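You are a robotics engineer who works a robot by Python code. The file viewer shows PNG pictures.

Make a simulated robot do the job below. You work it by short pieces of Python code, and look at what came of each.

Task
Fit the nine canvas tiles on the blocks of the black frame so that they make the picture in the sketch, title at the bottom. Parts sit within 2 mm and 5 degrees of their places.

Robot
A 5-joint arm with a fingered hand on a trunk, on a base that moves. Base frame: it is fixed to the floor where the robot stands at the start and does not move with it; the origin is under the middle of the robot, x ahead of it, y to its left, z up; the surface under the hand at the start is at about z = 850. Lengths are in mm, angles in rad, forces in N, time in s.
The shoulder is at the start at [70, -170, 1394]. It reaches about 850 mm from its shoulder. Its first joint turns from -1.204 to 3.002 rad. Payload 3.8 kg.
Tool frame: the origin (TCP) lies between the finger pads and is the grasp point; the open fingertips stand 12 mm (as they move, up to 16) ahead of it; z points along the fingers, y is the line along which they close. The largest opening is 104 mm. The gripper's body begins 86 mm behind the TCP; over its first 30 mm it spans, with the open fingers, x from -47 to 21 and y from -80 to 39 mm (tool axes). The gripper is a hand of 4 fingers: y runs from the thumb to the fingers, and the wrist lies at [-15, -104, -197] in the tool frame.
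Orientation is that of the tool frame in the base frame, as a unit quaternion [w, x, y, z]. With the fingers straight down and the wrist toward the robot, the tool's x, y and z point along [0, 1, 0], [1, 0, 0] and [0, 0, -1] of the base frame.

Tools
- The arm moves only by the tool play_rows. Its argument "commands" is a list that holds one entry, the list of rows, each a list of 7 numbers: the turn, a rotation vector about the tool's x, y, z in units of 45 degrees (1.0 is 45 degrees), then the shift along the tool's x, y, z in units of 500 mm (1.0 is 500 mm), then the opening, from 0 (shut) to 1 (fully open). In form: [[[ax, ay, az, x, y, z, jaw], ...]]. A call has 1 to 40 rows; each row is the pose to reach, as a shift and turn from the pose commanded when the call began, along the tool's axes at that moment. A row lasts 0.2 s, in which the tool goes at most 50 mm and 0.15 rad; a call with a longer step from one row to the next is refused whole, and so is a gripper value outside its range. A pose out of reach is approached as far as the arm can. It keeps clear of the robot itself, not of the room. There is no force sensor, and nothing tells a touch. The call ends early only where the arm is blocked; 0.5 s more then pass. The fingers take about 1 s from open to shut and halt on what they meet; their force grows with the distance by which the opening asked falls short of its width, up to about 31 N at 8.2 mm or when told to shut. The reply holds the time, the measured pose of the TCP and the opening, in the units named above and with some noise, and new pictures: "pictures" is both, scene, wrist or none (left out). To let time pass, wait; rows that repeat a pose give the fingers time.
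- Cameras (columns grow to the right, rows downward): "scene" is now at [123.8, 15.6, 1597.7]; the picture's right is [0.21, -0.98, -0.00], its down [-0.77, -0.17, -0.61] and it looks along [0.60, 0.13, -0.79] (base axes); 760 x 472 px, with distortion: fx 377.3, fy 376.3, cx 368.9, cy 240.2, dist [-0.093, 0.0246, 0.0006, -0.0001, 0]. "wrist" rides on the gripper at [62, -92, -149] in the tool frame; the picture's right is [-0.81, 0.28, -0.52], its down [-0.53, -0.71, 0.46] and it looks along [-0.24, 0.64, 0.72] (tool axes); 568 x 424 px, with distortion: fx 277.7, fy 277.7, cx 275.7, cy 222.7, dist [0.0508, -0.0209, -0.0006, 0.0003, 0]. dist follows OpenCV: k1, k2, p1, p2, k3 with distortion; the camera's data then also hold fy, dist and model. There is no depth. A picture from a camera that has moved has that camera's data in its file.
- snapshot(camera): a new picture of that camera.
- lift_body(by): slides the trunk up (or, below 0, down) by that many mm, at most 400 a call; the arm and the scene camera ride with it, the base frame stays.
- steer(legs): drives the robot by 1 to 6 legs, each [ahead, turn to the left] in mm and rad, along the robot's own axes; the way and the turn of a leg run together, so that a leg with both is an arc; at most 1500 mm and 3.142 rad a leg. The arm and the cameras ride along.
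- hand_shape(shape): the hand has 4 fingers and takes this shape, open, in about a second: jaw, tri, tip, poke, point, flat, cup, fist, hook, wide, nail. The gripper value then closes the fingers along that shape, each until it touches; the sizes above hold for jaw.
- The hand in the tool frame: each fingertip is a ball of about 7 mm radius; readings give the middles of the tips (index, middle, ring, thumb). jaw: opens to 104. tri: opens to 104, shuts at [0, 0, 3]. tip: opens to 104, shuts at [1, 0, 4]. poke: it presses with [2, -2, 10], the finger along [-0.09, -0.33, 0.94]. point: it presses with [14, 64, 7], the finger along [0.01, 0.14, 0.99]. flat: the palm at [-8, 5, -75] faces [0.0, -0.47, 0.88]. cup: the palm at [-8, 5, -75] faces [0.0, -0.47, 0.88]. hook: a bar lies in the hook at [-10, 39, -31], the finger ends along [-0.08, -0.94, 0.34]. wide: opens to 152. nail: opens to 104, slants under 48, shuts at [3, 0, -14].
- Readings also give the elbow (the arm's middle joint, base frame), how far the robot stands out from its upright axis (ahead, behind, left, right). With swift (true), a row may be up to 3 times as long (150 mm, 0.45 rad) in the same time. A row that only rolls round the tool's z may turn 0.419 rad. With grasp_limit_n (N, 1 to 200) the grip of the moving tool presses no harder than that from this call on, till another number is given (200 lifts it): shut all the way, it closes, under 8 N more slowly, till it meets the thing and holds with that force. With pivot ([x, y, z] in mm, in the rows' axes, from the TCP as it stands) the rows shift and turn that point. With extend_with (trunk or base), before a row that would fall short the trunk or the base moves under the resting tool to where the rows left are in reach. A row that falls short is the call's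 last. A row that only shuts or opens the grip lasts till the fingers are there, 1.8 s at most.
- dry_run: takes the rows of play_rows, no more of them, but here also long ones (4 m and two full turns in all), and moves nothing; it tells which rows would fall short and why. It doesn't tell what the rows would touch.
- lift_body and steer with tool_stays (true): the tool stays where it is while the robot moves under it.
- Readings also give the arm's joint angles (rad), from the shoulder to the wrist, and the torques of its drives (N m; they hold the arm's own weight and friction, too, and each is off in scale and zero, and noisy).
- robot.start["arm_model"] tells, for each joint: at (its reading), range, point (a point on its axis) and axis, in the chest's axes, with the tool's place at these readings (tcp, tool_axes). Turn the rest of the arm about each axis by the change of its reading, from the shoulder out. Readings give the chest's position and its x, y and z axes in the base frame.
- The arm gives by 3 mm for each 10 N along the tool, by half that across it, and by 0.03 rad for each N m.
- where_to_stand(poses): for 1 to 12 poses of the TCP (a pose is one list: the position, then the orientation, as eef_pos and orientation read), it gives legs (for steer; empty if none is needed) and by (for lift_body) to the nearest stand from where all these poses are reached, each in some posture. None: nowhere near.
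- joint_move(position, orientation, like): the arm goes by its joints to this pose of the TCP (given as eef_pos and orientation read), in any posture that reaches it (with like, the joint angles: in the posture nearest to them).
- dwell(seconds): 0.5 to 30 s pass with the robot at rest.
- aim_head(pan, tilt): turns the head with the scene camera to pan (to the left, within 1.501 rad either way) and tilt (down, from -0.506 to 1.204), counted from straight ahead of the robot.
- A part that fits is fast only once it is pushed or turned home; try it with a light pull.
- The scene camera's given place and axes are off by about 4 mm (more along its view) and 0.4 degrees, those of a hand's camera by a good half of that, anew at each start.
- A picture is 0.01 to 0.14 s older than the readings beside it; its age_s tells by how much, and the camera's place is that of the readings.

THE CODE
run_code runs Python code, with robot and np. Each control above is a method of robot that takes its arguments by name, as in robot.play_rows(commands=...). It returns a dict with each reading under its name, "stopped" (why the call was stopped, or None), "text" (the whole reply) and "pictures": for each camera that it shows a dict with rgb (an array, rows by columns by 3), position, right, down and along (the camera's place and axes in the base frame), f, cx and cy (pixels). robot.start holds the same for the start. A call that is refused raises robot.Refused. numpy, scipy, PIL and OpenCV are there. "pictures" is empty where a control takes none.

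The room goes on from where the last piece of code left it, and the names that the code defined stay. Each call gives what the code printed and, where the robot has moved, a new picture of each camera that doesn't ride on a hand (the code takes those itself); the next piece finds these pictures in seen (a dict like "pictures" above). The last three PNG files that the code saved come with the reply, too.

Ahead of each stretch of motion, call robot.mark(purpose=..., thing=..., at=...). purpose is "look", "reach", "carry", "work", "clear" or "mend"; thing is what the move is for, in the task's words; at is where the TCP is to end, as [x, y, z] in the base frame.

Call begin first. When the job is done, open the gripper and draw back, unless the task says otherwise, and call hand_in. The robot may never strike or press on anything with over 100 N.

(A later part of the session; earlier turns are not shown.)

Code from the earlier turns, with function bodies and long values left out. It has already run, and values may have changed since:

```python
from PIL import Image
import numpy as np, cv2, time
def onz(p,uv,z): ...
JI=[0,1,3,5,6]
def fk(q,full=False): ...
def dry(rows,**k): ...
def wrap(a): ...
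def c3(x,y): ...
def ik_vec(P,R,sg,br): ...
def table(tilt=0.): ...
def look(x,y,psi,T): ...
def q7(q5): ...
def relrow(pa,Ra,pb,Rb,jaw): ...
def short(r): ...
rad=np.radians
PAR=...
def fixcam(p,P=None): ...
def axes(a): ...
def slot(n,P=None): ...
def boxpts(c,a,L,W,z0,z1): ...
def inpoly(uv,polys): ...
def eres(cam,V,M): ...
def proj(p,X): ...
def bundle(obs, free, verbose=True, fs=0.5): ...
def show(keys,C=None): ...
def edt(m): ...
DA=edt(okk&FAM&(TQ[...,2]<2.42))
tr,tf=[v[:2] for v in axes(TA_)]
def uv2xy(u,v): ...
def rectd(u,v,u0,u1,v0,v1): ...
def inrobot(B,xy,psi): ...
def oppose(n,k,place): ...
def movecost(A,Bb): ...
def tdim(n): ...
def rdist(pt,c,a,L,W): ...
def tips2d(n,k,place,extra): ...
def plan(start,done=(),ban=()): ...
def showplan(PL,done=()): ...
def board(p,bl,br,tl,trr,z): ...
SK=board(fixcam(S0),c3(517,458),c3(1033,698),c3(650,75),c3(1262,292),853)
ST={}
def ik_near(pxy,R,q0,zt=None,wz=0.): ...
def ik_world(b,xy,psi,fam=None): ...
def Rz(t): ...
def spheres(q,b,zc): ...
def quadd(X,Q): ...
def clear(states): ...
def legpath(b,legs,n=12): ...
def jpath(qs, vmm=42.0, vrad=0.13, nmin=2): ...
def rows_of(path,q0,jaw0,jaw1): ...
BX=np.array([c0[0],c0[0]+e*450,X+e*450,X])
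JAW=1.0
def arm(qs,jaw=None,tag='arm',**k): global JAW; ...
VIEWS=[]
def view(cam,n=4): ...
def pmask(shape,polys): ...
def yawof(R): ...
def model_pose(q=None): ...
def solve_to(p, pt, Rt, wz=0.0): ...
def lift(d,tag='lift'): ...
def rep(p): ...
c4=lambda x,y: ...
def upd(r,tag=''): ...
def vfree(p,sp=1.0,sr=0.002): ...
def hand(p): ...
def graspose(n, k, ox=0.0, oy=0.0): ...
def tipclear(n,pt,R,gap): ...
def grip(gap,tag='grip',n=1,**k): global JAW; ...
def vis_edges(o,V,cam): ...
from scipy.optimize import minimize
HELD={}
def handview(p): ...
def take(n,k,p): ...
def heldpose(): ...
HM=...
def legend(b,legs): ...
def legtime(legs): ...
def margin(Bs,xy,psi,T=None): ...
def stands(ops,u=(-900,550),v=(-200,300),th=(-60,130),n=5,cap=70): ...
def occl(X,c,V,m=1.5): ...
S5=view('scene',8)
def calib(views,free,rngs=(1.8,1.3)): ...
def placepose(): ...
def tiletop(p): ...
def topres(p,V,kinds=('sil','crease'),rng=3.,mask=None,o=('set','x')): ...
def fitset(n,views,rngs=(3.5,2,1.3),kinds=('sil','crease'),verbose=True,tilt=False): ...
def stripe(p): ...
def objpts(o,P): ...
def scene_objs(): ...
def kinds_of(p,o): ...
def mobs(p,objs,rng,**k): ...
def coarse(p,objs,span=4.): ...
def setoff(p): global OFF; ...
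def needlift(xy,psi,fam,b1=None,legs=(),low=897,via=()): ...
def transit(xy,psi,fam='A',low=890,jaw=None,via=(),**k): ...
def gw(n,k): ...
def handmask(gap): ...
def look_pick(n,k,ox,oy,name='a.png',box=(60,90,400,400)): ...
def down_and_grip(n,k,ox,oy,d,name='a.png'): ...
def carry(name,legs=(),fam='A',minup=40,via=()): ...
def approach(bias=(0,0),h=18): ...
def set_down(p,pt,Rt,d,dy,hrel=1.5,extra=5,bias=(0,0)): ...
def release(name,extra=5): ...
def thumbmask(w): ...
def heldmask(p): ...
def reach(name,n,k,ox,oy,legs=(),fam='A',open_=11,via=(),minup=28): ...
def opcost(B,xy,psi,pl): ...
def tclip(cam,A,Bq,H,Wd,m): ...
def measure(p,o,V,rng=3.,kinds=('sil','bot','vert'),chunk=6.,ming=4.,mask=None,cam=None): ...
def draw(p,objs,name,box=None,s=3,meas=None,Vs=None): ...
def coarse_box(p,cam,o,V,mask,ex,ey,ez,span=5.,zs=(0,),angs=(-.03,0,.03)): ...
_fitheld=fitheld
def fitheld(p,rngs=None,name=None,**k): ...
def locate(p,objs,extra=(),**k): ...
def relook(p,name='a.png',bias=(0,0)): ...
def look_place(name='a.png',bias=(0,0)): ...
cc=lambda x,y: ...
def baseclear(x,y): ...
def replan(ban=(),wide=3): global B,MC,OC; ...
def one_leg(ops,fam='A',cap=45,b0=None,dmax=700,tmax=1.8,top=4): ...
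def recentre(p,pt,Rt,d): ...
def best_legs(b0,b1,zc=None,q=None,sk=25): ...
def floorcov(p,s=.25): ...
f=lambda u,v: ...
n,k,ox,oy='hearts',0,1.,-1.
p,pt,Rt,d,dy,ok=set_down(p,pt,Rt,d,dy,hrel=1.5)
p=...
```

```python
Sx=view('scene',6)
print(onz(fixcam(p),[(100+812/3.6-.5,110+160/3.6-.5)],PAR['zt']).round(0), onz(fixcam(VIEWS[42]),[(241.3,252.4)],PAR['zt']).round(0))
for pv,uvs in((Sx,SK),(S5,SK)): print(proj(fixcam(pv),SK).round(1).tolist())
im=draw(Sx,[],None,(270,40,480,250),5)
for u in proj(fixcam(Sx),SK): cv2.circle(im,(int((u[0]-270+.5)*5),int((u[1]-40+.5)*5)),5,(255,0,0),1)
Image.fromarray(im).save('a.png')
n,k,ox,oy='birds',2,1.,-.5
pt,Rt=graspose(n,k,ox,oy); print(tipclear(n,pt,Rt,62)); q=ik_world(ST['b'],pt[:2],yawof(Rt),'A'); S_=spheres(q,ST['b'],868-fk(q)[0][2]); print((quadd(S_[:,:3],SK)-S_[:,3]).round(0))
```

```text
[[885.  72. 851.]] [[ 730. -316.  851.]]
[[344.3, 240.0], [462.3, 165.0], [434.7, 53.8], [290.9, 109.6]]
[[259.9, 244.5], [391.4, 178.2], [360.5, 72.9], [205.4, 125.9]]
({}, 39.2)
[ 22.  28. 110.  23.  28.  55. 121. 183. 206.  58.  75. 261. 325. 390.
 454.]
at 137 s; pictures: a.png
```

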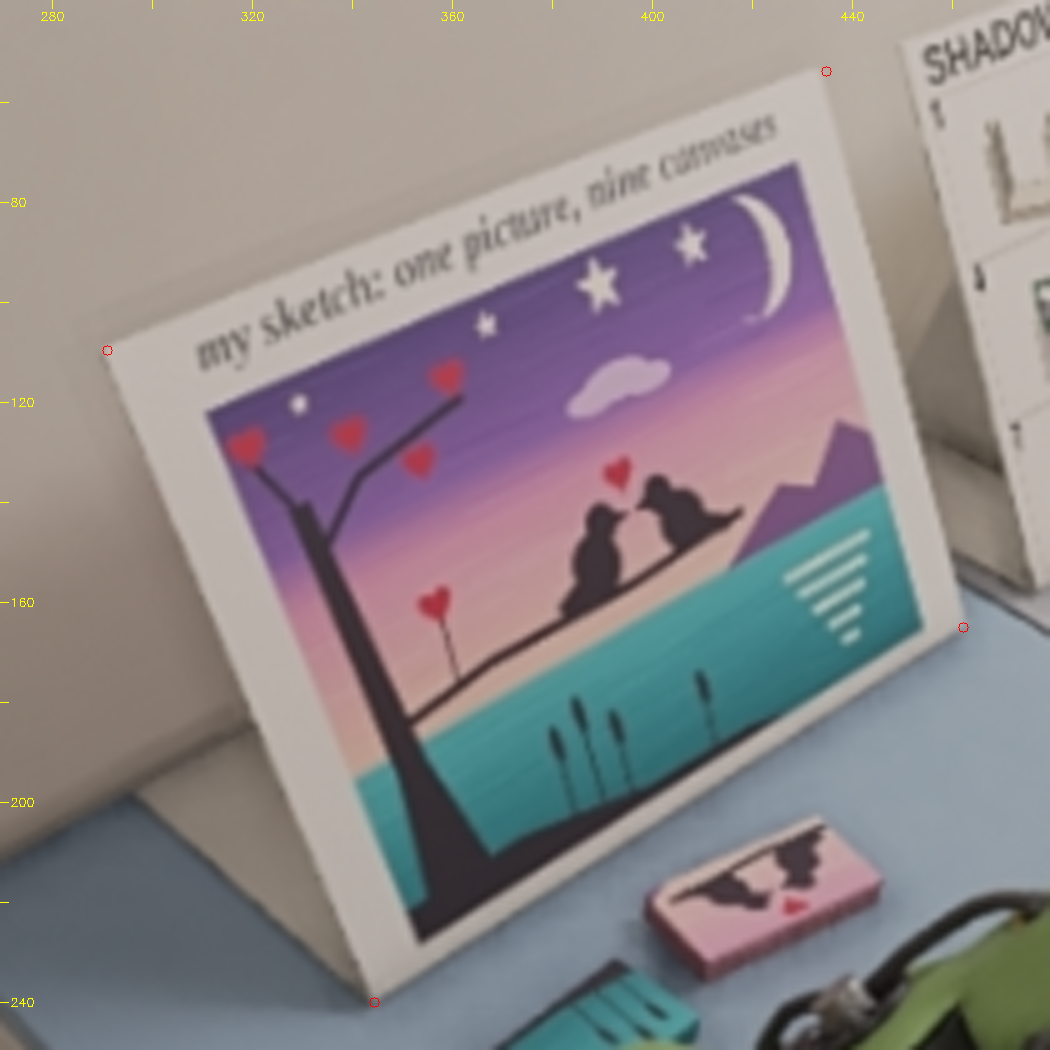

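```python
OFF=np.array([2.,0.])
p,pt,Rt,d,good,dy=reach('canvas tile with the birds',n,k,ox,oy,open_=12)
```

```text
[lift] t=138.3 stop=None eef=[713.4, 177.7, 924.7] yaw=-24.2 gap=55.6 chest=[491.2, 642.8, 1324.6] th=-20.2 tq=[ 5.63  7.63  1.58 -0.12  0.04]
  transit [-0.99  1.99  1.34  0.1   2.14] TZ -350.0 margin [70.] {'sketch': 72.0, 'box': 265.0, 'low': 896.0, 'base': 13.0}
[arm 8] t=140.3 stop=None eef=[751.2, -59.8, 974.9] yaw=-31.3 gap=61.2 chest=[491.2, 644.3, 1324.5] th=-20.2 tq=[10.09  8.52 -2.48 -0.45 -0.02]
  locate n=89 med=0.08 coarse=[-0.   1.6 -1.6] v59.0=-0.02, v59.1=1.48, v59.2=-0.75, v59.3=0.09, v59.4=-0.00, v59.5=0.02, birds.x=747.69, birds.y=-59.83, birds.a=148.37
hand [749.37 -58.67 974.16] yaw -31.28 tilt [0.12 0.28] | model-hand [ 1.5 -0.4  1.3] eef-hand [ 1.8 -1.1  0.7]
  tile edges 35/35 moved [-0.71 -0.1 ] to go tool xy [-2.87 -0.33] z -106.71 yaw -0.34
at 140 s; pictures: scene, a.png
```

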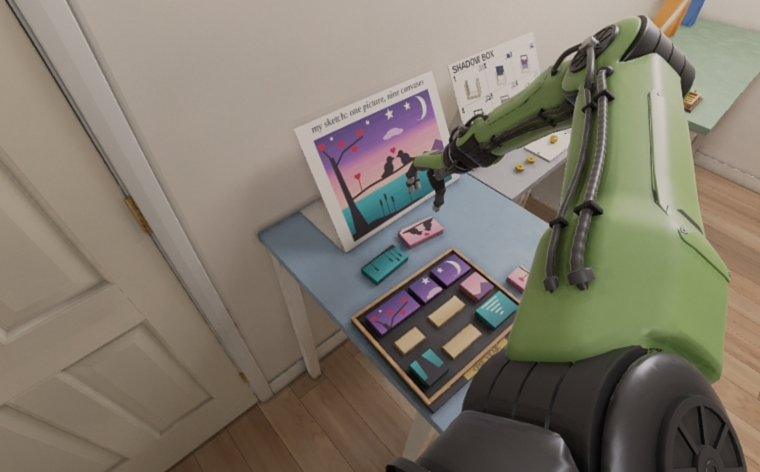

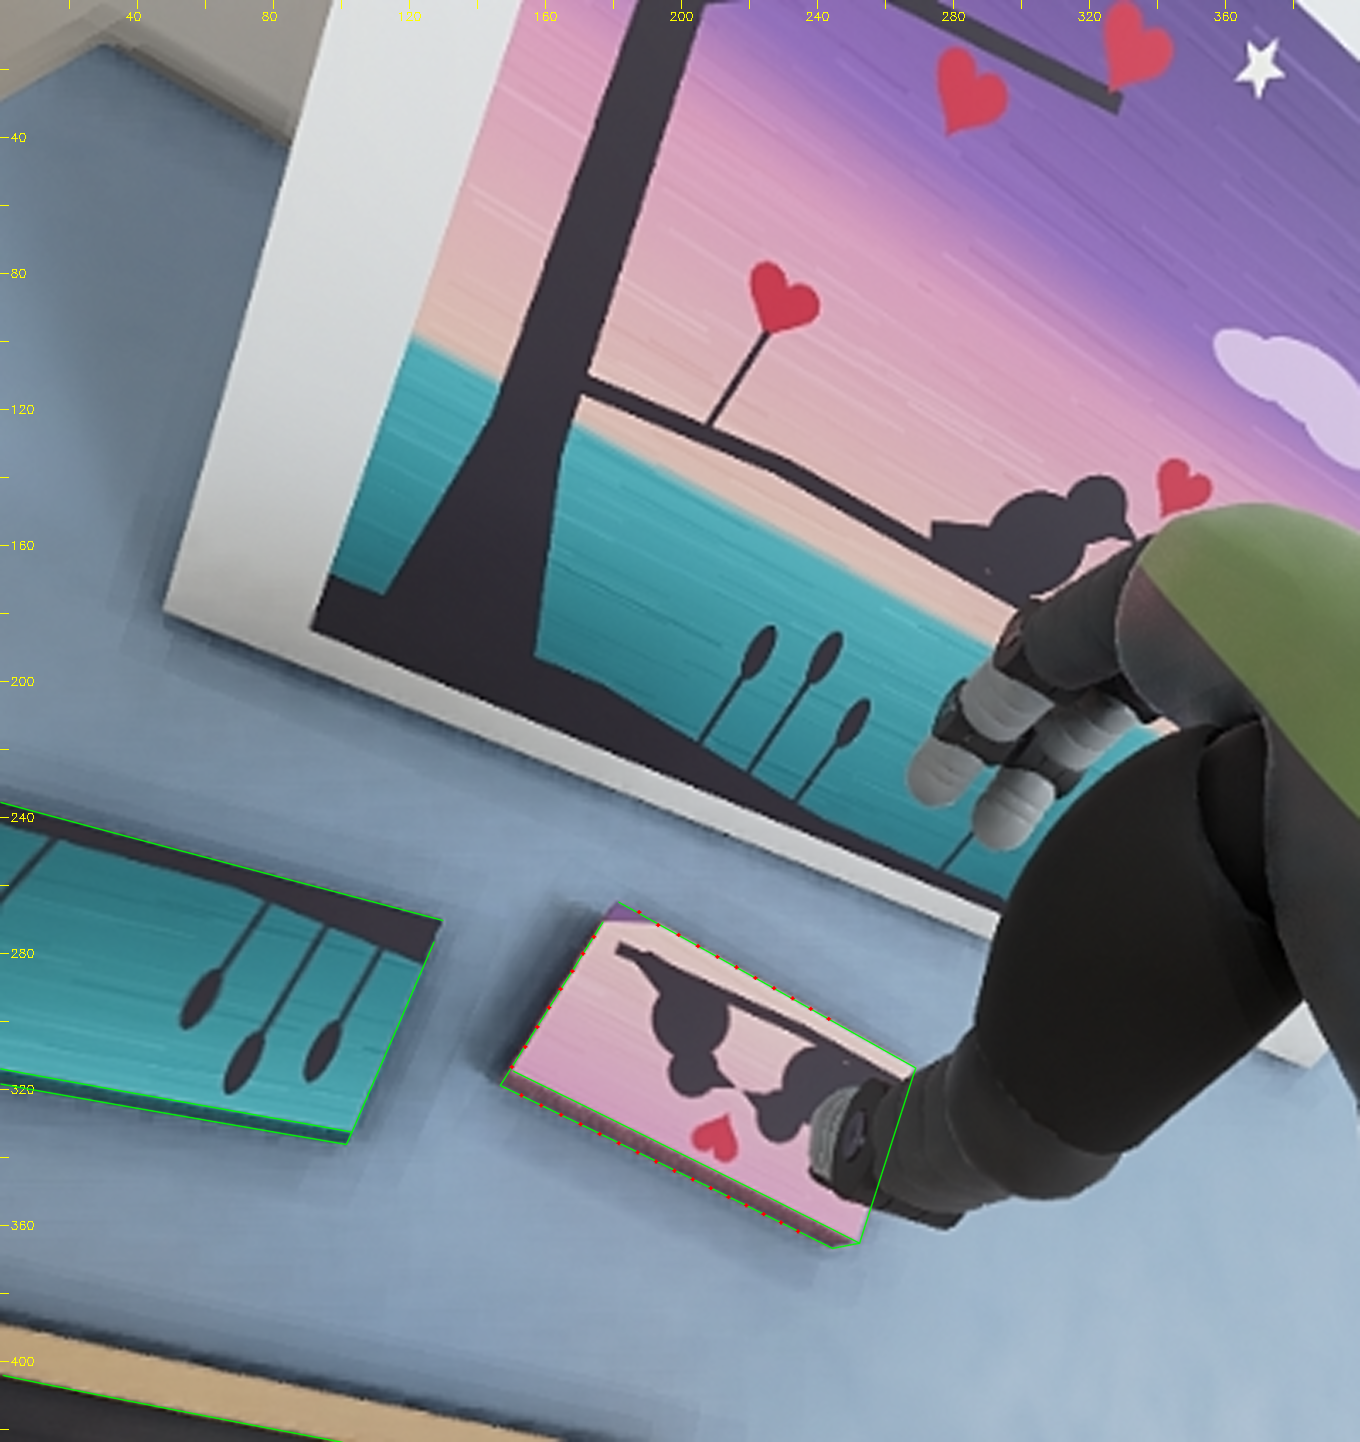

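```python
d[2]+=.5
p=down_and_grip(n,k,ox,oy,d)
if p:
    p2=view('wrist'); fitheld(p2,name='b.png')
    pt,Rt=placepose(); op=(pt[:2],yawof(Rt))
    print('place only'); bs=stands([op],cap=45,u=(-250,500))
    print('place + trunk pick'); bs2=stands([op,oppose('trunk',1,0)],cap=45,u=(-250,500))
    for b in (bs,bs2):
        q=ik_world(b,*op,'A'); print(q[JI].round(2),fk(q)[0].round(0),clear([(q,b,880-fk(q)[0][2])]))
```

```text
[lift] t=142.1 stop=None eef=[751.1, -60.7, 869.4] yaw=-31.4 gap=61.2 chest=[491.8, 644.4, 1219.6] th=-20.2 tq=[ 9.95  7.88 -2.45 -0.44 -0.03]
  locate n=80 med=0.05 coarse=[-0.   2.4 -0. ] v60.0=0.35, v60.1=1.89, v60.2=-0.48, v60.3=0.05, v60.4=-0.00, v60.5=0.00, birds.x=747.52, birds.y=-60.47, birds.a=148.58
hand [749.26 -58.42 868.76] yaw -31.36 tilt [0.03 0.05] | model-hand [ 2.5 -0.5  1.4] eef-hand [ 1.8 -2.3  0.6]
  tile edges 24/25 moved [-0.18 -0.63] to go tool xy [-3.66  0.08] z -1.31 yaw -0.06
[grip] t=143.4 stop=None eef=[751.0, -60.8, 869.0] yaw=-31.4 gap=42.9 chest=[491.8, 644.1, 1219.6] th=-20.2 tq=[ 9.45  8.33 -3.01 -0.34  0.01]
   tips [[9.6, 30.3, 3.7], [-9.1, 30.3, 4.0], [-24.4, -6.8, -59.6], [0.0, -29.7, 2.7]]
  coarse held jump [0.2 1.8 0.  0. ]
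  held n=61 med=0.10 out=1 p=[-2.67  0.45  0.52] rot=[-0.5   0.1   0.03]
place only
  u,v,th=(5,55,56) margins [37.] 9.1
  u,v,th=(20,55,58) margins [39.] 9.2
  u,v,th=(-10,55,54) margins [37.] 9.2
  u,v,th=(-25,40,52) margins [34.] 9.3
  u,v,th=(-25,55,52) margins [37.] 9.3
place + trunk pick
  u,v,th=(380,295,116) margins [11. 23.] 13.7
  u,v,th=(380,295,114) margins [ 8. 27.] 13.8
  u,v,th=(380,295,118) margins [ 8. 16.] 13.9
  u,v,th=(380,295,122) margins [10. 11.] 14.0
  u,v,th=(380,295,120) margins [ 6. 16.] 14.0
[-0.99  2.3   1.37  1.12  0.75] [ 438. -387. -295.] {'sketch': np.float64(195.0), 'box': np.float64(397.0), 'low': np.float64(858.0), 'base': 5.0}
[-0.96  1.78  0.44  1.54  1.21] [ 315. -686. -225.] {'sketch': np.float64(195.0), 'box': np.float64(331.0), 'low': np.float64(858.0), 'base': 1.0}
at 143 s; pictures: scene, a.png, b.png
```

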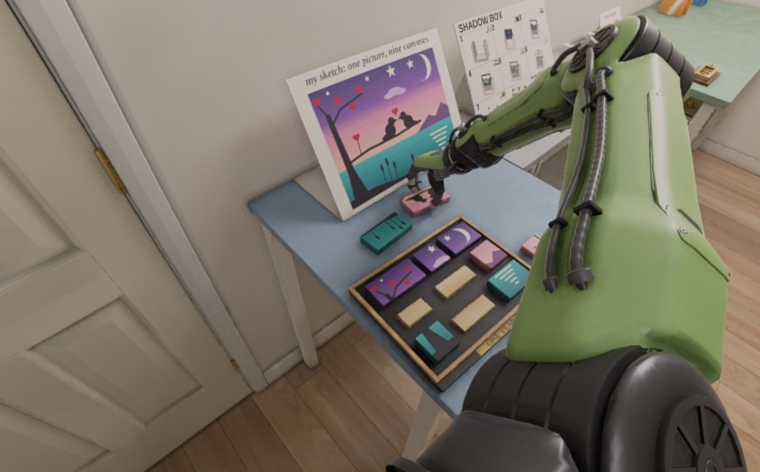

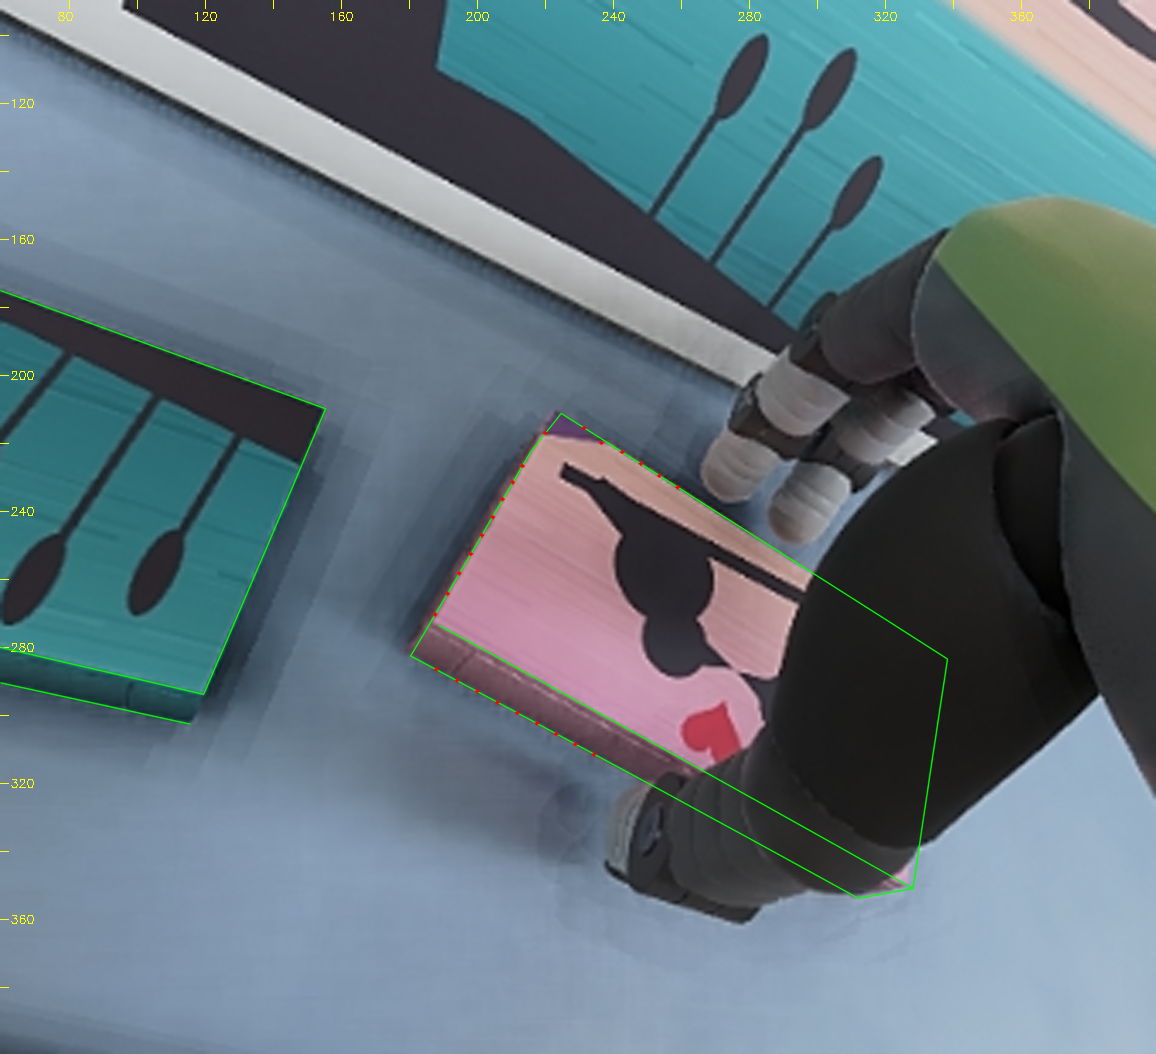

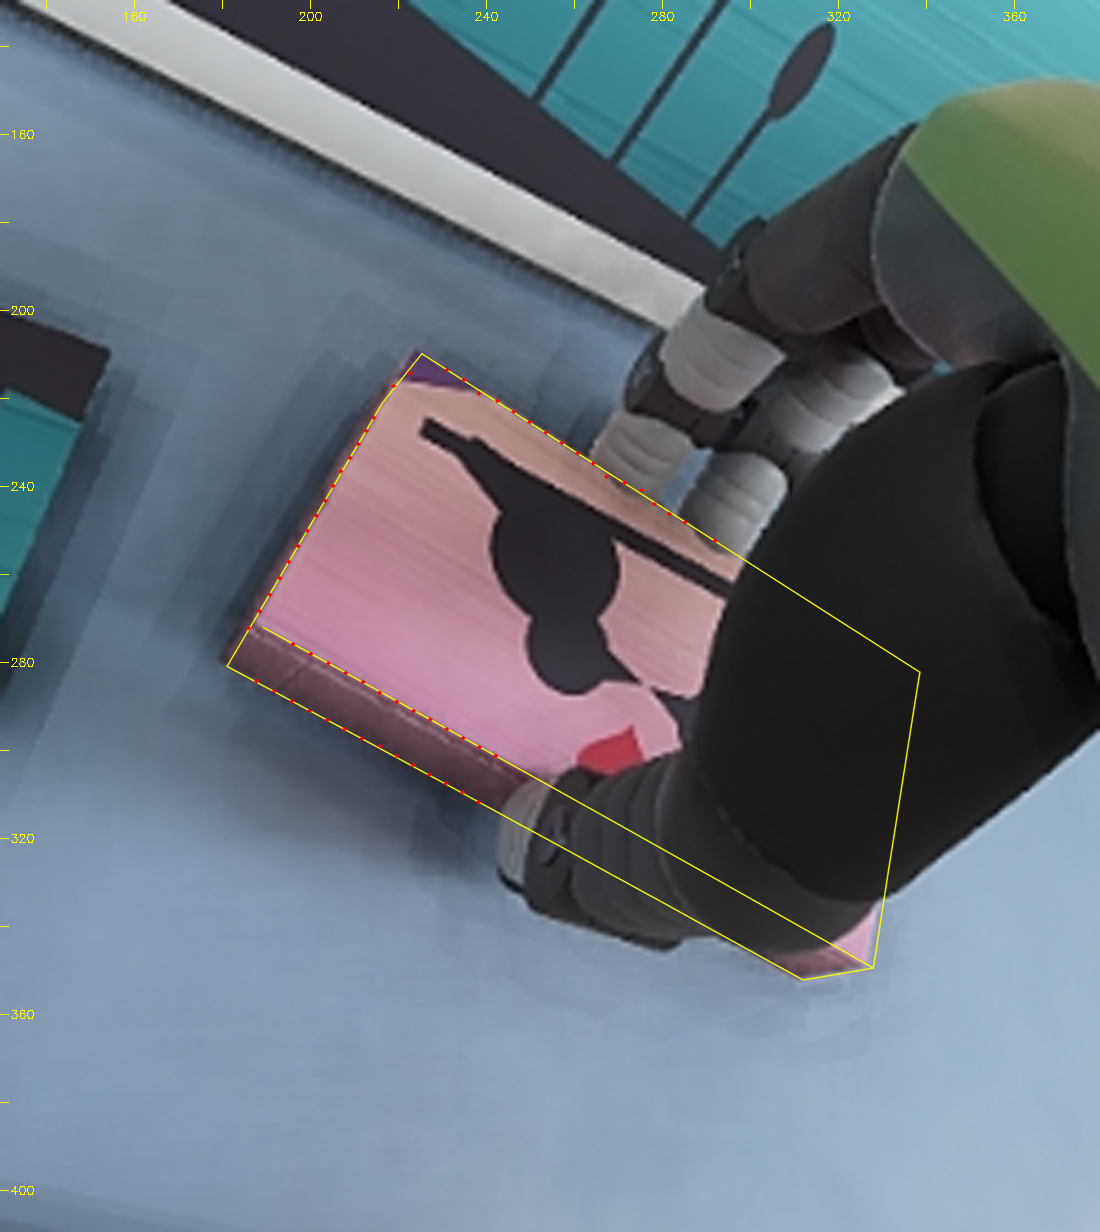

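```python
def vis_edges(o,V,cam):
    E=[]; c=V.mean(0); vis=[]
    for i in range(4):
        j=(i+1)%4; m=(V[i]+V[j]+V[i+4]+V[j+4])/4; nrm=np.cross(V[j]-V[i],V[i]-V[i+4]); nrm/=np.linalg.norm(nrm)*np.sign(nrm@(m-c)); d=cam-m; s=nrm@d/np.linalg.norm(d)
        if o==('rim','in'): s=-s
        vis.append(s)
    for i in range(4):
        j=(i+1)%4
        if vis[i]<0: E.append((i,j,'sil'))
        elif vis[i]>(0.12 if o[0] in('rim','block') else .045): E.append((i,j,'crease')); E.append((i+4,j+4,'bot'))
        elif o[0] not in('rim','block'): E.append((i,j,'crease'))
    if o[0]!='rim':
      for i in range(4):
        if vis[i]*vis[i-1]<0 and min(abs(vis[i]),abs(vis[i-1]))>.12: E.append((i,i+4,'vert'))
    return E
def fitheld(p,rngs=None,name=None,**k):
    h=handview(p); o=('held',HELD['n']); d=coarse_box(p,fixcam(h),o,objpts(o,PAR),HM[HELD['w']],*np.eye(3))
    PAR['h0']+=d[0]; PAR['h1']+=d[1]; PAR['h5']+=d[3]
    if np.hypot(*d[:2])>1.5: print('  coarse held jump',d.round(2))
    return _fitheld(p,(1.2,1.0,1.0),name,**k)
fitheld(p2,name='b.png')
pt,Rt=placepose(); op=(pt[:2],yawof(Rt))
bs=np.r_[uv2xy(30.,50.),rad(59)]; print(margin(bs[None],*op),baseclear(*bs[:2]))
qp=ik_world(bs,*op,'A'); print(qp[JI].round(2),fk(qp)[0].round(0),short(dry(rows_of(jpath([ST['q'],qp]),ST['q'],JAW,JAW))))
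for sk in (30,40): print(best_legs(ST['b'],bs,zc=ST['pc'][2]+70,sk=sk))
```

```text
held n=61 med=0.10 out=2 p=[-1.31  0.45  0.52] rot=[-0.5   0.09  0.03]
[32.63794923] 10.0
[-0.99  2.27  1.29  1.18  0.78] [ 444. -410. -283.] every row is in reach
None
None
at 143 s; pictures: scene, b.png
```

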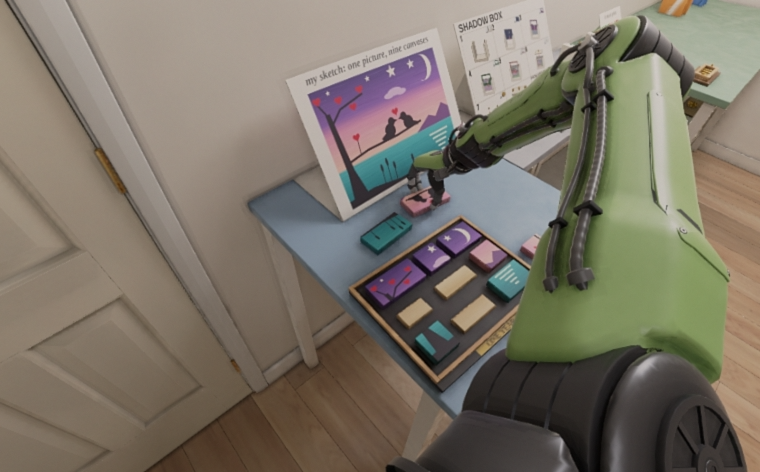

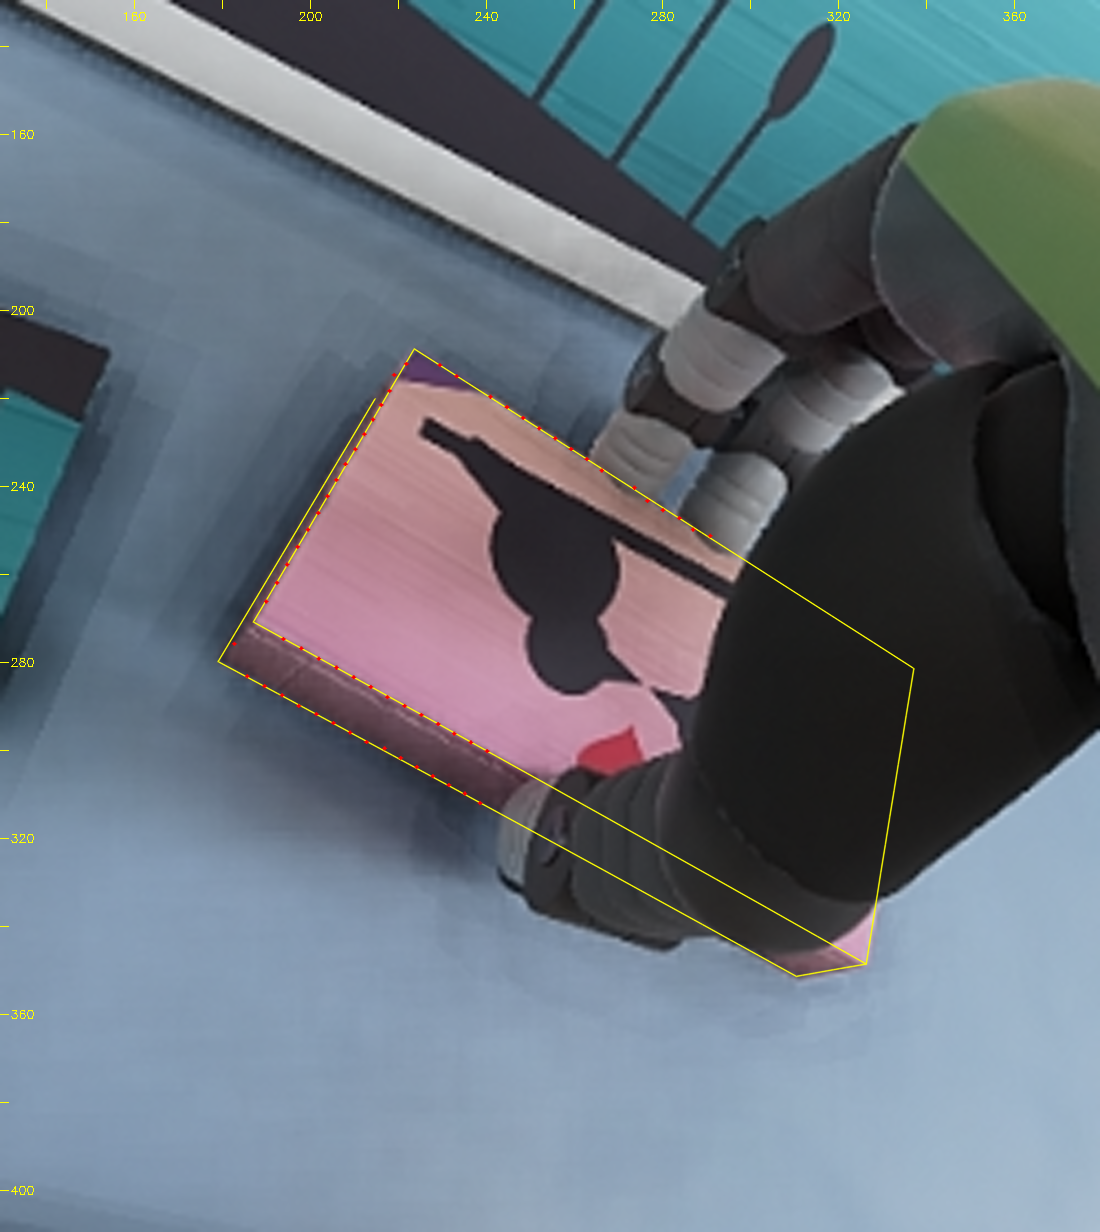

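```python
def opt_legs(b0,b1,q,zc,sk=40,n=3,tries=30,seed=0):
    rng=np.random.default_rng(seed); res=[]; S0_=spheres(q,np.zeros(3),zc)
    def cl(P):
        c,s=np.cos(P[:,2])[:,None],np.sin(P[:,2])[:,None]; X=np.stack([P[:,:1]+c*S0_[:,0]-s*S0_[:,1],P[:,1:2]+s*S0_[:,0]+c*S0_[:,1],S0_[:,2]+0*c],-1); Xf=X.reshape(-1,3)
        return np.minimum(quadd(Xf,SK),quadd(Xf,BX)).reshape(len(P),-1)-S0_[:,3]
    L=lambda x:[(x[2*i]*500,x[2*i+1]) for i in range(n)]
    c0=min(0,baseclear(b0[0],b0[1]),baseclear(b1[0],b1[1]))-4; s0=min(sk,cl(np.array([b0,b1])).min()-2)
    def ineq(x): P=np.array(legpath(b0,L(x),8)); return np.r_[baseclear(P[:,0],P[:,1])-c0,cl(P).min(1)-s0,P[:,:2]@tf+200]/100
    def eq(x): e=legend(b0,L(x))-b1; return np.r_[e[:2]/300,e[2]]
    for t in range(tries):
        r=minimize(lambda x:sum(np.sqrt((d/250)**2+(t_/.55)**2+1e-3) for d,t_ in L(x)),rng.normal(0,.8,2*n),constraints=[dict(type='eq',fun=eq),dict(type='ineq',fun=ineq)],method='SLSQP',options=dict(maxiter=80))
        if r.success: res.append((r.fun,[(round(float(d),1),round(float(t_),3)) for d,t_ in L(r.x)]))
    res.sort(); return res[:2]
zc=ST['pc'][2]+60
print('arm first',clear([(qq,ST['b'],zc) for qq in jpath([ST['q'],qp])]))
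for nn in (2,3): print(nn,'place pose',opt_legs(ST['b'],bs,qp,zc,n=nn,tries=14),'\n  pick pose',opt_legs(ST['b'],bs,ST['q'],zc,n=nn,tries=14))
```

```text
arm first {'sketch': np.float64(49.0), 'box': np.float64(269.0), 'low': np.float64(908.0), 'base': 14.0}
2 place pose [(np.float64(5.877428750733593), [(-330.5, 1.747), (-586.1, -0.365)]), (np.float64(5.877428751942415), [(-330.5, 1.747), (-586.1, -0.365)])] 
  pick pose []
3 place pose [(np.float64(5.461433572690867), [(-78.3, 0.966), (-409.5, 0.689), (-384.0, -0.273)]), (np.float64(5.461433578004632), [(-78.3, 0.966), (-409.5, 0.689), (-384.0, -0.273)])] 
  pick pose [(np.float64(6.320804300045353), [(-127.3, 0.274), (-167.4, 1.525), (-662.3, -0.417)]), (np.float64(6.320804390154265), [(-127.3, 0.274), (-167.4, 1.525), (-662.3, -0.417)])]
at 143 s; pictures: none, as the robot has not moved
```

```python
import inspect
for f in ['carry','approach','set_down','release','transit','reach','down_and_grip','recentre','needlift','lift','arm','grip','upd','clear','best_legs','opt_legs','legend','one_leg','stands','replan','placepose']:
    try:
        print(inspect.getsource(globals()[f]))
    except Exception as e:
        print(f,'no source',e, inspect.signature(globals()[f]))
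```

```text
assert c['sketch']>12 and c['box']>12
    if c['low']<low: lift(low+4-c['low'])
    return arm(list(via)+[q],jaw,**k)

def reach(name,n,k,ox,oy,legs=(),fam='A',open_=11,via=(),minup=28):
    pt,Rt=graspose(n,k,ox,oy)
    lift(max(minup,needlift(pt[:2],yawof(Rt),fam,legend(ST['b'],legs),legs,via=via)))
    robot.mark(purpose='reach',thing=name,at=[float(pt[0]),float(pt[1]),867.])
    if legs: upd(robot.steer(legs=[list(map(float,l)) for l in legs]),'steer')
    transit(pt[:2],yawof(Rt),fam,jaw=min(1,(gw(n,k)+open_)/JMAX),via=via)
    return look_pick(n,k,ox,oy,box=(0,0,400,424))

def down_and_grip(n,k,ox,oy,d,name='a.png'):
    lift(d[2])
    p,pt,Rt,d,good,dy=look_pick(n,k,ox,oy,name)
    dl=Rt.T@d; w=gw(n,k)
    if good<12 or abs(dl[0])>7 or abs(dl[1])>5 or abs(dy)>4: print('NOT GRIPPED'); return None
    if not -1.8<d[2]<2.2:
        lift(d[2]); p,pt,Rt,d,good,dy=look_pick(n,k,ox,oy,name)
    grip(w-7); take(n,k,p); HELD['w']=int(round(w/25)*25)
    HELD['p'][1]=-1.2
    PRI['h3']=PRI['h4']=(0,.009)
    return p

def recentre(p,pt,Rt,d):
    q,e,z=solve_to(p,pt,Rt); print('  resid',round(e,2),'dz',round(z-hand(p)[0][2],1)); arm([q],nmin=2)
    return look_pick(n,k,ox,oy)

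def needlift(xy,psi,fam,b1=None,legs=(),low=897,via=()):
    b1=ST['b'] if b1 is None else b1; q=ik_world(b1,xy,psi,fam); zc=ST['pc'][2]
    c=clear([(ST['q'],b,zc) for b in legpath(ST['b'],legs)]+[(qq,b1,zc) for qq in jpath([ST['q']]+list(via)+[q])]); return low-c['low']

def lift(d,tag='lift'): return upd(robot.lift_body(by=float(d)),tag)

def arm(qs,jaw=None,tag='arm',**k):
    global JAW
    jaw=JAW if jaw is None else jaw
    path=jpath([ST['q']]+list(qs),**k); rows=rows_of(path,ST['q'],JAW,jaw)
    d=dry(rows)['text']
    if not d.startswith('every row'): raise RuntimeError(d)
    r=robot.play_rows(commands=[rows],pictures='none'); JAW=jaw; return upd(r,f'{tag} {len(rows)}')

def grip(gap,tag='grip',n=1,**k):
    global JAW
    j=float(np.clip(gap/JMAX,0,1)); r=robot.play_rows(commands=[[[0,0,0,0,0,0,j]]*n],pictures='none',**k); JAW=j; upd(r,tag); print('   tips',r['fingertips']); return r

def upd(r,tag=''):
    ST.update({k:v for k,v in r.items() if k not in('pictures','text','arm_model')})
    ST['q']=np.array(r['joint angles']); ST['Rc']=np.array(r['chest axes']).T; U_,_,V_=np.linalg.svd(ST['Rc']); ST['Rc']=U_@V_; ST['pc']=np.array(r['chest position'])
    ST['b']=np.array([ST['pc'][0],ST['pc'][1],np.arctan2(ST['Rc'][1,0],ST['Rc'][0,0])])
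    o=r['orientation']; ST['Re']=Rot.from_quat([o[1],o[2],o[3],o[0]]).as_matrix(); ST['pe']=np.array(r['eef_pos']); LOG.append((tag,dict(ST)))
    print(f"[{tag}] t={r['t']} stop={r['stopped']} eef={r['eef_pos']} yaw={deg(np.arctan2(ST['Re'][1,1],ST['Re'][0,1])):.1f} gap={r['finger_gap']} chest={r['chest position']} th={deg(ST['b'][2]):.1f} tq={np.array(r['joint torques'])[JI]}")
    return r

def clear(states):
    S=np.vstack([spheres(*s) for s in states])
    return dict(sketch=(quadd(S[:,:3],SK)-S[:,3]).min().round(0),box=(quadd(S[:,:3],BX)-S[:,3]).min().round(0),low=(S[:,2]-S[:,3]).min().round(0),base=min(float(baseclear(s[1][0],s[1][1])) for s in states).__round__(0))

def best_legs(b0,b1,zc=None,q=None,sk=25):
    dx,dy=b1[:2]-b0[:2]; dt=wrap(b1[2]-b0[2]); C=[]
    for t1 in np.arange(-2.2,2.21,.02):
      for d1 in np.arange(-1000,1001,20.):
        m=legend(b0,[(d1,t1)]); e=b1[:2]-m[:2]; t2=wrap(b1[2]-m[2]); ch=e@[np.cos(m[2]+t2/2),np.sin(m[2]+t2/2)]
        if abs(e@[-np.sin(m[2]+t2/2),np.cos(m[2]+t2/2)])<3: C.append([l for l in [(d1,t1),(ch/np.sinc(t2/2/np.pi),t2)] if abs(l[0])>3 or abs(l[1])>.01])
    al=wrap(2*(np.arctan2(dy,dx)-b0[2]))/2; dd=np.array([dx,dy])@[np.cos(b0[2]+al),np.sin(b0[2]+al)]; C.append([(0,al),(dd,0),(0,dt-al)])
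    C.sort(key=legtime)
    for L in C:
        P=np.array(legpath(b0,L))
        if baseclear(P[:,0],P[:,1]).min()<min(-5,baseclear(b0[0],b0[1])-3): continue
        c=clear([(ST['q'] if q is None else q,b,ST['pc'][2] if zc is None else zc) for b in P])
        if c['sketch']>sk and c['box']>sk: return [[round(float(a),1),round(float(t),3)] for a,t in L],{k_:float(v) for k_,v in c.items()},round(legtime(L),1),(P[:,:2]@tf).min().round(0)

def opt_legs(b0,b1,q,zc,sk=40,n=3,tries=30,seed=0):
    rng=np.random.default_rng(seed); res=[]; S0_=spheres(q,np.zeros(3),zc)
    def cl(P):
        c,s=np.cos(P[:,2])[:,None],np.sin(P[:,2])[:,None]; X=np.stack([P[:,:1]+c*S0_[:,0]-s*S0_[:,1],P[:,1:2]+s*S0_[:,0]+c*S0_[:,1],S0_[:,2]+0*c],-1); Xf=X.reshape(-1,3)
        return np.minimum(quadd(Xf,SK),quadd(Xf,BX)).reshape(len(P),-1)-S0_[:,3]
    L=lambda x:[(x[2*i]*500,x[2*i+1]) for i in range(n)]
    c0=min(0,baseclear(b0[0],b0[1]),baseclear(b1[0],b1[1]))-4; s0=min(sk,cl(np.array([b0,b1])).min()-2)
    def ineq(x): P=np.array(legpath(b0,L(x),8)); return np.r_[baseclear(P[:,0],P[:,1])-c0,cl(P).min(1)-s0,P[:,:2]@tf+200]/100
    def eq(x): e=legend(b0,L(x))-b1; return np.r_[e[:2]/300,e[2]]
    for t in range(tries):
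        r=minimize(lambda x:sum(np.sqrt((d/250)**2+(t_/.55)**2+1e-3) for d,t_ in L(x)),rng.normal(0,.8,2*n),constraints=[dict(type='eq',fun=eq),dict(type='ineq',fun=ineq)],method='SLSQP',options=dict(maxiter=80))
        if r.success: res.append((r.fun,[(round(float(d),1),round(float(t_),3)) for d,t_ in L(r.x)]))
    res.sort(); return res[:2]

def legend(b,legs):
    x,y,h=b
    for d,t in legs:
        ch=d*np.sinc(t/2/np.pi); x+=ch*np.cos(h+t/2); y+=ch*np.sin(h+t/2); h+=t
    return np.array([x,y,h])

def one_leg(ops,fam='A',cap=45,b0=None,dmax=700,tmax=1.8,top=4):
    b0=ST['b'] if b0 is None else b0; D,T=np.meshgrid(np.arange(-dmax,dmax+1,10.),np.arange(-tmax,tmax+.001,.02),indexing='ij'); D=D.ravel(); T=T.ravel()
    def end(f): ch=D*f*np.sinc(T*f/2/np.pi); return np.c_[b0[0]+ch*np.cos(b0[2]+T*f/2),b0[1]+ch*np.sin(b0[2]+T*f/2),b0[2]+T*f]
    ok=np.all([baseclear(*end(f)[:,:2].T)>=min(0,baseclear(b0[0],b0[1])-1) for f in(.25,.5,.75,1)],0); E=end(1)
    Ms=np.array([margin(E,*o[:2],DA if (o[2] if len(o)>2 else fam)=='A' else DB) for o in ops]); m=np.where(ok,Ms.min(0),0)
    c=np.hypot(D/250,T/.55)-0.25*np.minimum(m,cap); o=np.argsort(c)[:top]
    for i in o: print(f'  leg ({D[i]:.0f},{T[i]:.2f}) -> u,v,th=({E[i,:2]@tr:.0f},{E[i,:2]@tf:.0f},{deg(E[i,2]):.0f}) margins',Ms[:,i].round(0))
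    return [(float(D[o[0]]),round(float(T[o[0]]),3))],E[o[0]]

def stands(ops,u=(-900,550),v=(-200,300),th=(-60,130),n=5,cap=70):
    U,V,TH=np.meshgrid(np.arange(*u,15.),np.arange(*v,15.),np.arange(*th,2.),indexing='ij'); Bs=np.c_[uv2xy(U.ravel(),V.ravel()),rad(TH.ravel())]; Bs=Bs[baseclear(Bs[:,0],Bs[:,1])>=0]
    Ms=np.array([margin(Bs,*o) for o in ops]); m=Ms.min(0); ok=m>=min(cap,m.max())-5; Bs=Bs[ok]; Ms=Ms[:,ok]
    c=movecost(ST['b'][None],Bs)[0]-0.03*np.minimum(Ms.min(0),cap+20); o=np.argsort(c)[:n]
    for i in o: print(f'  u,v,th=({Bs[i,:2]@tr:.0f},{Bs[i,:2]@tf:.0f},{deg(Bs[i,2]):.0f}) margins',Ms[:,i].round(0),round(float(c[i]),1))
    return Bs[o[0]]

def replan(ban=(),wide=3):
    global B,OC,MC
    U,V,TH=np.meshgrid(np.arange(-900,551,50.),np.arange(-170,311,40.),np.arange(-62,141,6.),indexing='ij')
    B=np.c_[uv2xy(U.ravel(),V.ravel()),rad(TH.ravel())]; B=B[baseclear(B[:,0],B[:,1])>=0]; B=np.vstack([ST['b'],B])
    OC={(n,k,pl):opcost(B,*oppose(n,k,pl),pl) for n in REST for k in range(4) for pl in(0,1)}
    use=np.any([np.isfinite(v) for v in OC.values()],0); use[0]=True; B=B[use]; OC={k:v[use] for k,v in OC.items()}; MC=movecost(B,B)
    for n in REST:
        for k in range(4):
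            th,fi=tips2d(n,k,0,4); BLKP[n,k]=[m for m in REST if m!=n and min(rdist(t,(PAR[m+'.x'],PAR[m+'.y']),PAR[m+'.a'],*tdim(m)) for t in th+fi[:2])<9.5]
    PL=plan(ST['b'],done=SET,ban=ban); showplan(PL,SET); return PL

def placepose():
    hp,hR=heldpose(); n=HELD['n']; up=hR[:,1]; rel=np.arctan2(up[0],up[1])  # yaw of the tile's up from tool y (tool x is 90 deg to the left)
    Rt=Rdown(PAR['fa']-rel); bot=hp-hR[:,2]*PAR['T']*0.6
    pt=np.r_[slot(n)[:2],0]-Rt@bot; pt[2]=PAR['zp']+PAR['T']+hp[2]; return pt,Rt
at 143 s; pictures: none, as the robot has not moved
```

```python
legs=[(-127.3,0.274),(-167.4,1.525),(-662.3,-0.417)]
e=legend(ST['b'],legs); print(e, bs, e[:2]@tr, e[:2]@tf)
c=clear([(ST['q'],b,ST['pc'][2]+60) for b in legpath(ST['b'],legs)]); print(c)
pt,Rt=placepose(); print(margin(e[None],pt[:2],yawof(Rt),DA))
assert c['sketch']>30 and c['box']>30
OFF=np.array([1.5,0.])
carry('birds tile',legs,minup=60)
p,pt,Rt,d,dy,ok=look_place(bias=(0,.5)); print(ok)
```

```text
[ 35.61554752 -46.09897201   1.02966643] [ 35.68702447 -46.11329835   1.02974426] 30.012616363006366 49.928201491759495
{'sketch': np.float64(21.0), 'box': np.float64(262.0), 'low': np.float64(908.0), 'base': -3.0}
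[32.57268412]
Traceback (most recent call last):
  File "code77", line 5, in <module>
    assert c['sketch']>30 and c['box']>30
           ^^^^^^^^^^^^^^^^^^^^^^^^^^^^^^
AssertionError
at 143 s; pictures: none, as the robot has not moved
```

```python
for L in [[(-127.3,0.274),(-167.4,1.525),(-662.3,-0.417)],[(-330.5,1.747),(-586.1,-0.365)]]:
  for nm,q in (('pick',ST['q']),('place',qp)):
    for dz in (60,90):
        print(L,nm,dz,{k_:float(v) for k_,v in clear([(q,b,ST['pc'][2]+dz) for b in legpath(ST['b'],L)]).items()}, legend(ST['b'],L).round(2))
print({k_:float(v) for k_,v in clear([(qq,ST['b'],ST['pc'][2]+60) for qq in jpath([ST['q'],qp])]).items()}, len(jpath([ST['q'],qp])), ST['q'][JI], qp[JI], fk(ST['q'])[0], fk(qp)[0])
```

```text
[(-127.3, 0.274), (-167.4, 1.525), (-662.3, -0.417)] pick 60 {'sketch': 21.0, 'box': 262.0, 'low': 908.0, 'base': -3.0} [ 35.62 -46.1    1.03]
[(-127.3, 0.274), (-167.4, 1.525), (-662.3, -0.417)] pick 90 {'sketch': 32.0, 'box': 265.0, 'low': 938.0, 'base': -3.0} [ 35.62 -46.1    1.03]
[(-127.3, 0.274), (-167.4, 1.525), (-662.3, -0.417)] place 60 {'sketch': 115.0, 'box': 375.0, 'low': 974.0, 'base': -3.0} [ 35.62 -46.1    1.03]
[(-127.3, 0.274), (-167.4, 1.525), (-662.3, -0.417)] place 90 {'sketch': 130.0, 'box': 382.0, 'low': 1004.0, 'base': -3.0} [ 35.62 -46.1    1.03]
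[(-330.5, 1.747), (-586.1, -0.365)] pick 60 {'sketch': -6.0, 'box': 262.0, 'low': 908.0, 'base': -4.0} [ 35.68 -46.08   1.03]
[(-330.5, 1.747), (-586.1, -0.365)] pick 90 {'sketch': -11.0, 'box': 265.0, 'low': 938.0, 'base': -4.0} [ 35.68 -46.08   1.03]
[(-330.5, 1.747), (-586.1, -0.365)] place 60 {'sketch': 114.0, 'box': 375.0, 'low': 974.0, 'base': -4.0} [ 35.68 -46.08   1.03]
[(-330.5, 1.747), (-586.1, -0.365)] place 90 {'sketch': 127.0, 'box': 382.0, 'low': 1004.0, 'base': -4.0} [ 35.68 -46.08   1.03]
{'sketch': 49.0, 'box': 269.0, 'low': 908.0, 'base': 14.0} 17 [-0.986  1.988  1.342  0.099  2.147] [-0.98767155  2.27040021  1.28564505  1.18036603  0.77597206] [ 486.78237674 -570.79958559 -349.4173486 ] [ 444.13029539 -410.09474525 -283.1492082 ]
at 143 s; pictures: none, as the robot has not moved
```

```python
pt,Rt=placepose(); robot.mark(purpose='carry',thing='birds tile',at=[float(v) for v in pt])
legs=[(-330.5,1.747),(-586.1,-0.365)]
qp=ik_world(legend(ST['b'],legs),pt[:2]+OFF,yawof(Rt),'A')
print({k_:float(v) for k_,v in clear([(qq,ST['b'],ST['pc'][2]+50) for qq in jpath([ST['q'],qp])]).items()})
lift(50)
arm([qp])
upd(robot.steer(legs=[list(map(float,l)) for l in legs]),'steer')
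p,pt,Rt,d,dy,ok=look_place(bias=(0,.5)); print(ok, hand(p)[0])
```

```text
{'sketch': 44.0, 'box': 268.0, 'low': 898.0, 'base': 14.0}
[lift] t=144.6 stop=None eef=[750.3, -58.5, 918.2] yaw=-31.4 gap=46.0 chest=[491.8, 643.9, 1268.4] th=-20.2 tq=[ 9.24  8.86 -3.04 -0.31  0.08]
[arm 17] t=148.5 stop=None eef=[767.2, 101.4, 989.7] yaw=77.0 gap=46.0 chest=[491.1, 644.8, 1268.2] th=-20.2 tq=[ 1.248e+01  6.720e+00 -2.870e+00  4.600e-01 -1.000e-02]
[steer] t=156.6 stop=None eef=[617.7, 122.0, 988.4] yaw=156.0 gap=45.4 chest=[34.3, -46.1, 1268.7] th=58.8 tq=[11.89  6.78 -3.01  0.45  0.03]
  held n=65 med=0.09 out=3 p=[-1.97 -0.07  0.9 ] rot=[0.18 0.06 0.21]
  locate n=367 med=0.19 coarse=[ 0.8 -0.8 -0. ] v62.0=0.05, v62.1=-1.27, v62.2=-0.32, v62.3=0.03, v62.4=-0.06, v62.5=-0.11
hand [616.48 121.14 987.51] yaw 155.98 tilt [-0.    0.26] | model-hand [ 2.1 -0.6  1.6] eef-hand [1.2 0.9 0.9]
  to go tool xy [-1.27  2.64] z -108.46 yaw 0.34
True [616.48498927 121.13853667 987.50777624]
at 157 s; pictures: scene, a.png
```

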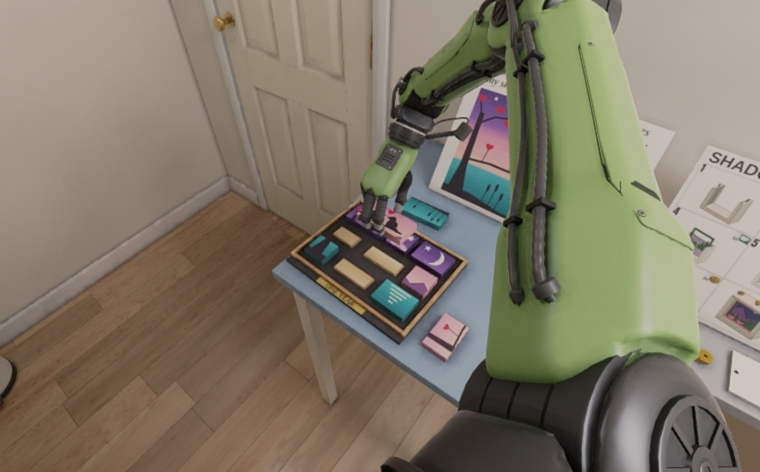

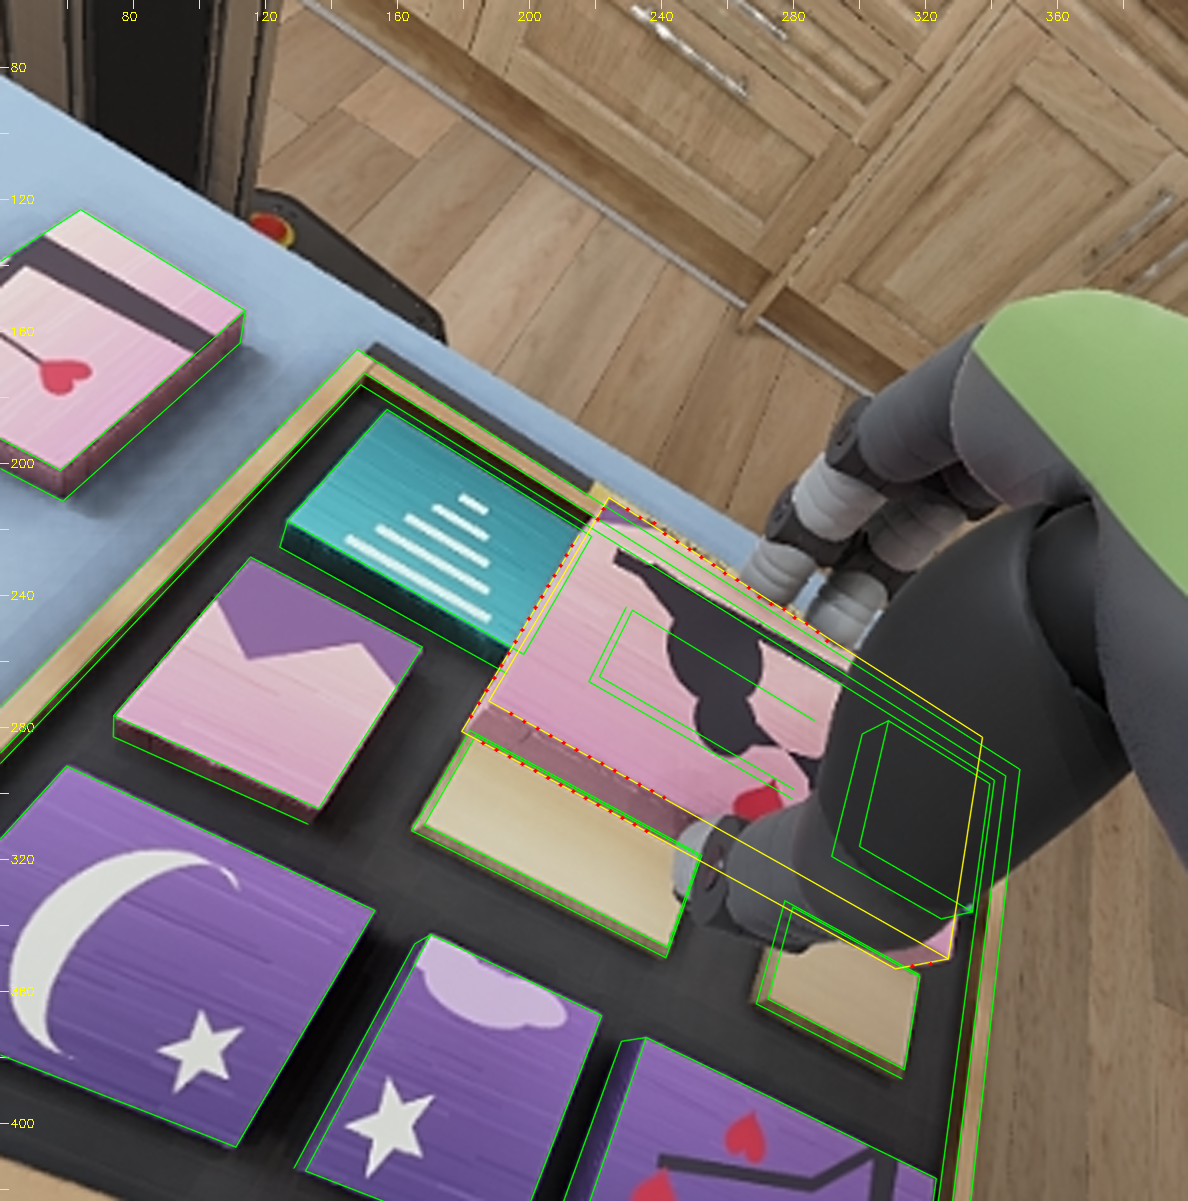

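```python
lift(d[2]+22); p,pt,Rt,d,dy,ok=look_place(bias=(0,.5)); print(ok, HELD['p'])
```

```text
[lift] t=158.1 stop=None eef=[617.5, 120.5, 902.8] yaw=155.9 gap=45.3 chest=[33.6, -46.4, 1182.7] th=58.8 tq=[ 1.217e+01  6.960e+00 -2.540e+00  4.000e-01 -1.000e-02]
  held n=64 med=0.07 out=4 p=[-0.38 -0.04  0.8 ] rot=[ 0.46 -0.16 -0.11]
  locate n=439 med=0.24 coarse=[ 0.8 -1.6 -0. ] v63.0=0.45, v63.1=-1.32, v63.2=-0.01, v63.3=-0.01, v63.4=-0.02, v63.5=0.03
hand [616.37 121.22 901.81] yaw 155.98 tilt [0.15 0.23] | model-hand [ 1.3 -0.1  1.1] eef-hand [ 1.1 -0.7  1. ]
  to go tool xy [-2.79  2.54] z -22.86 yaw 0.02
False [-2.65681731 -1.2         0.60624205]
at 158 s; pictures: scene, a.png
```

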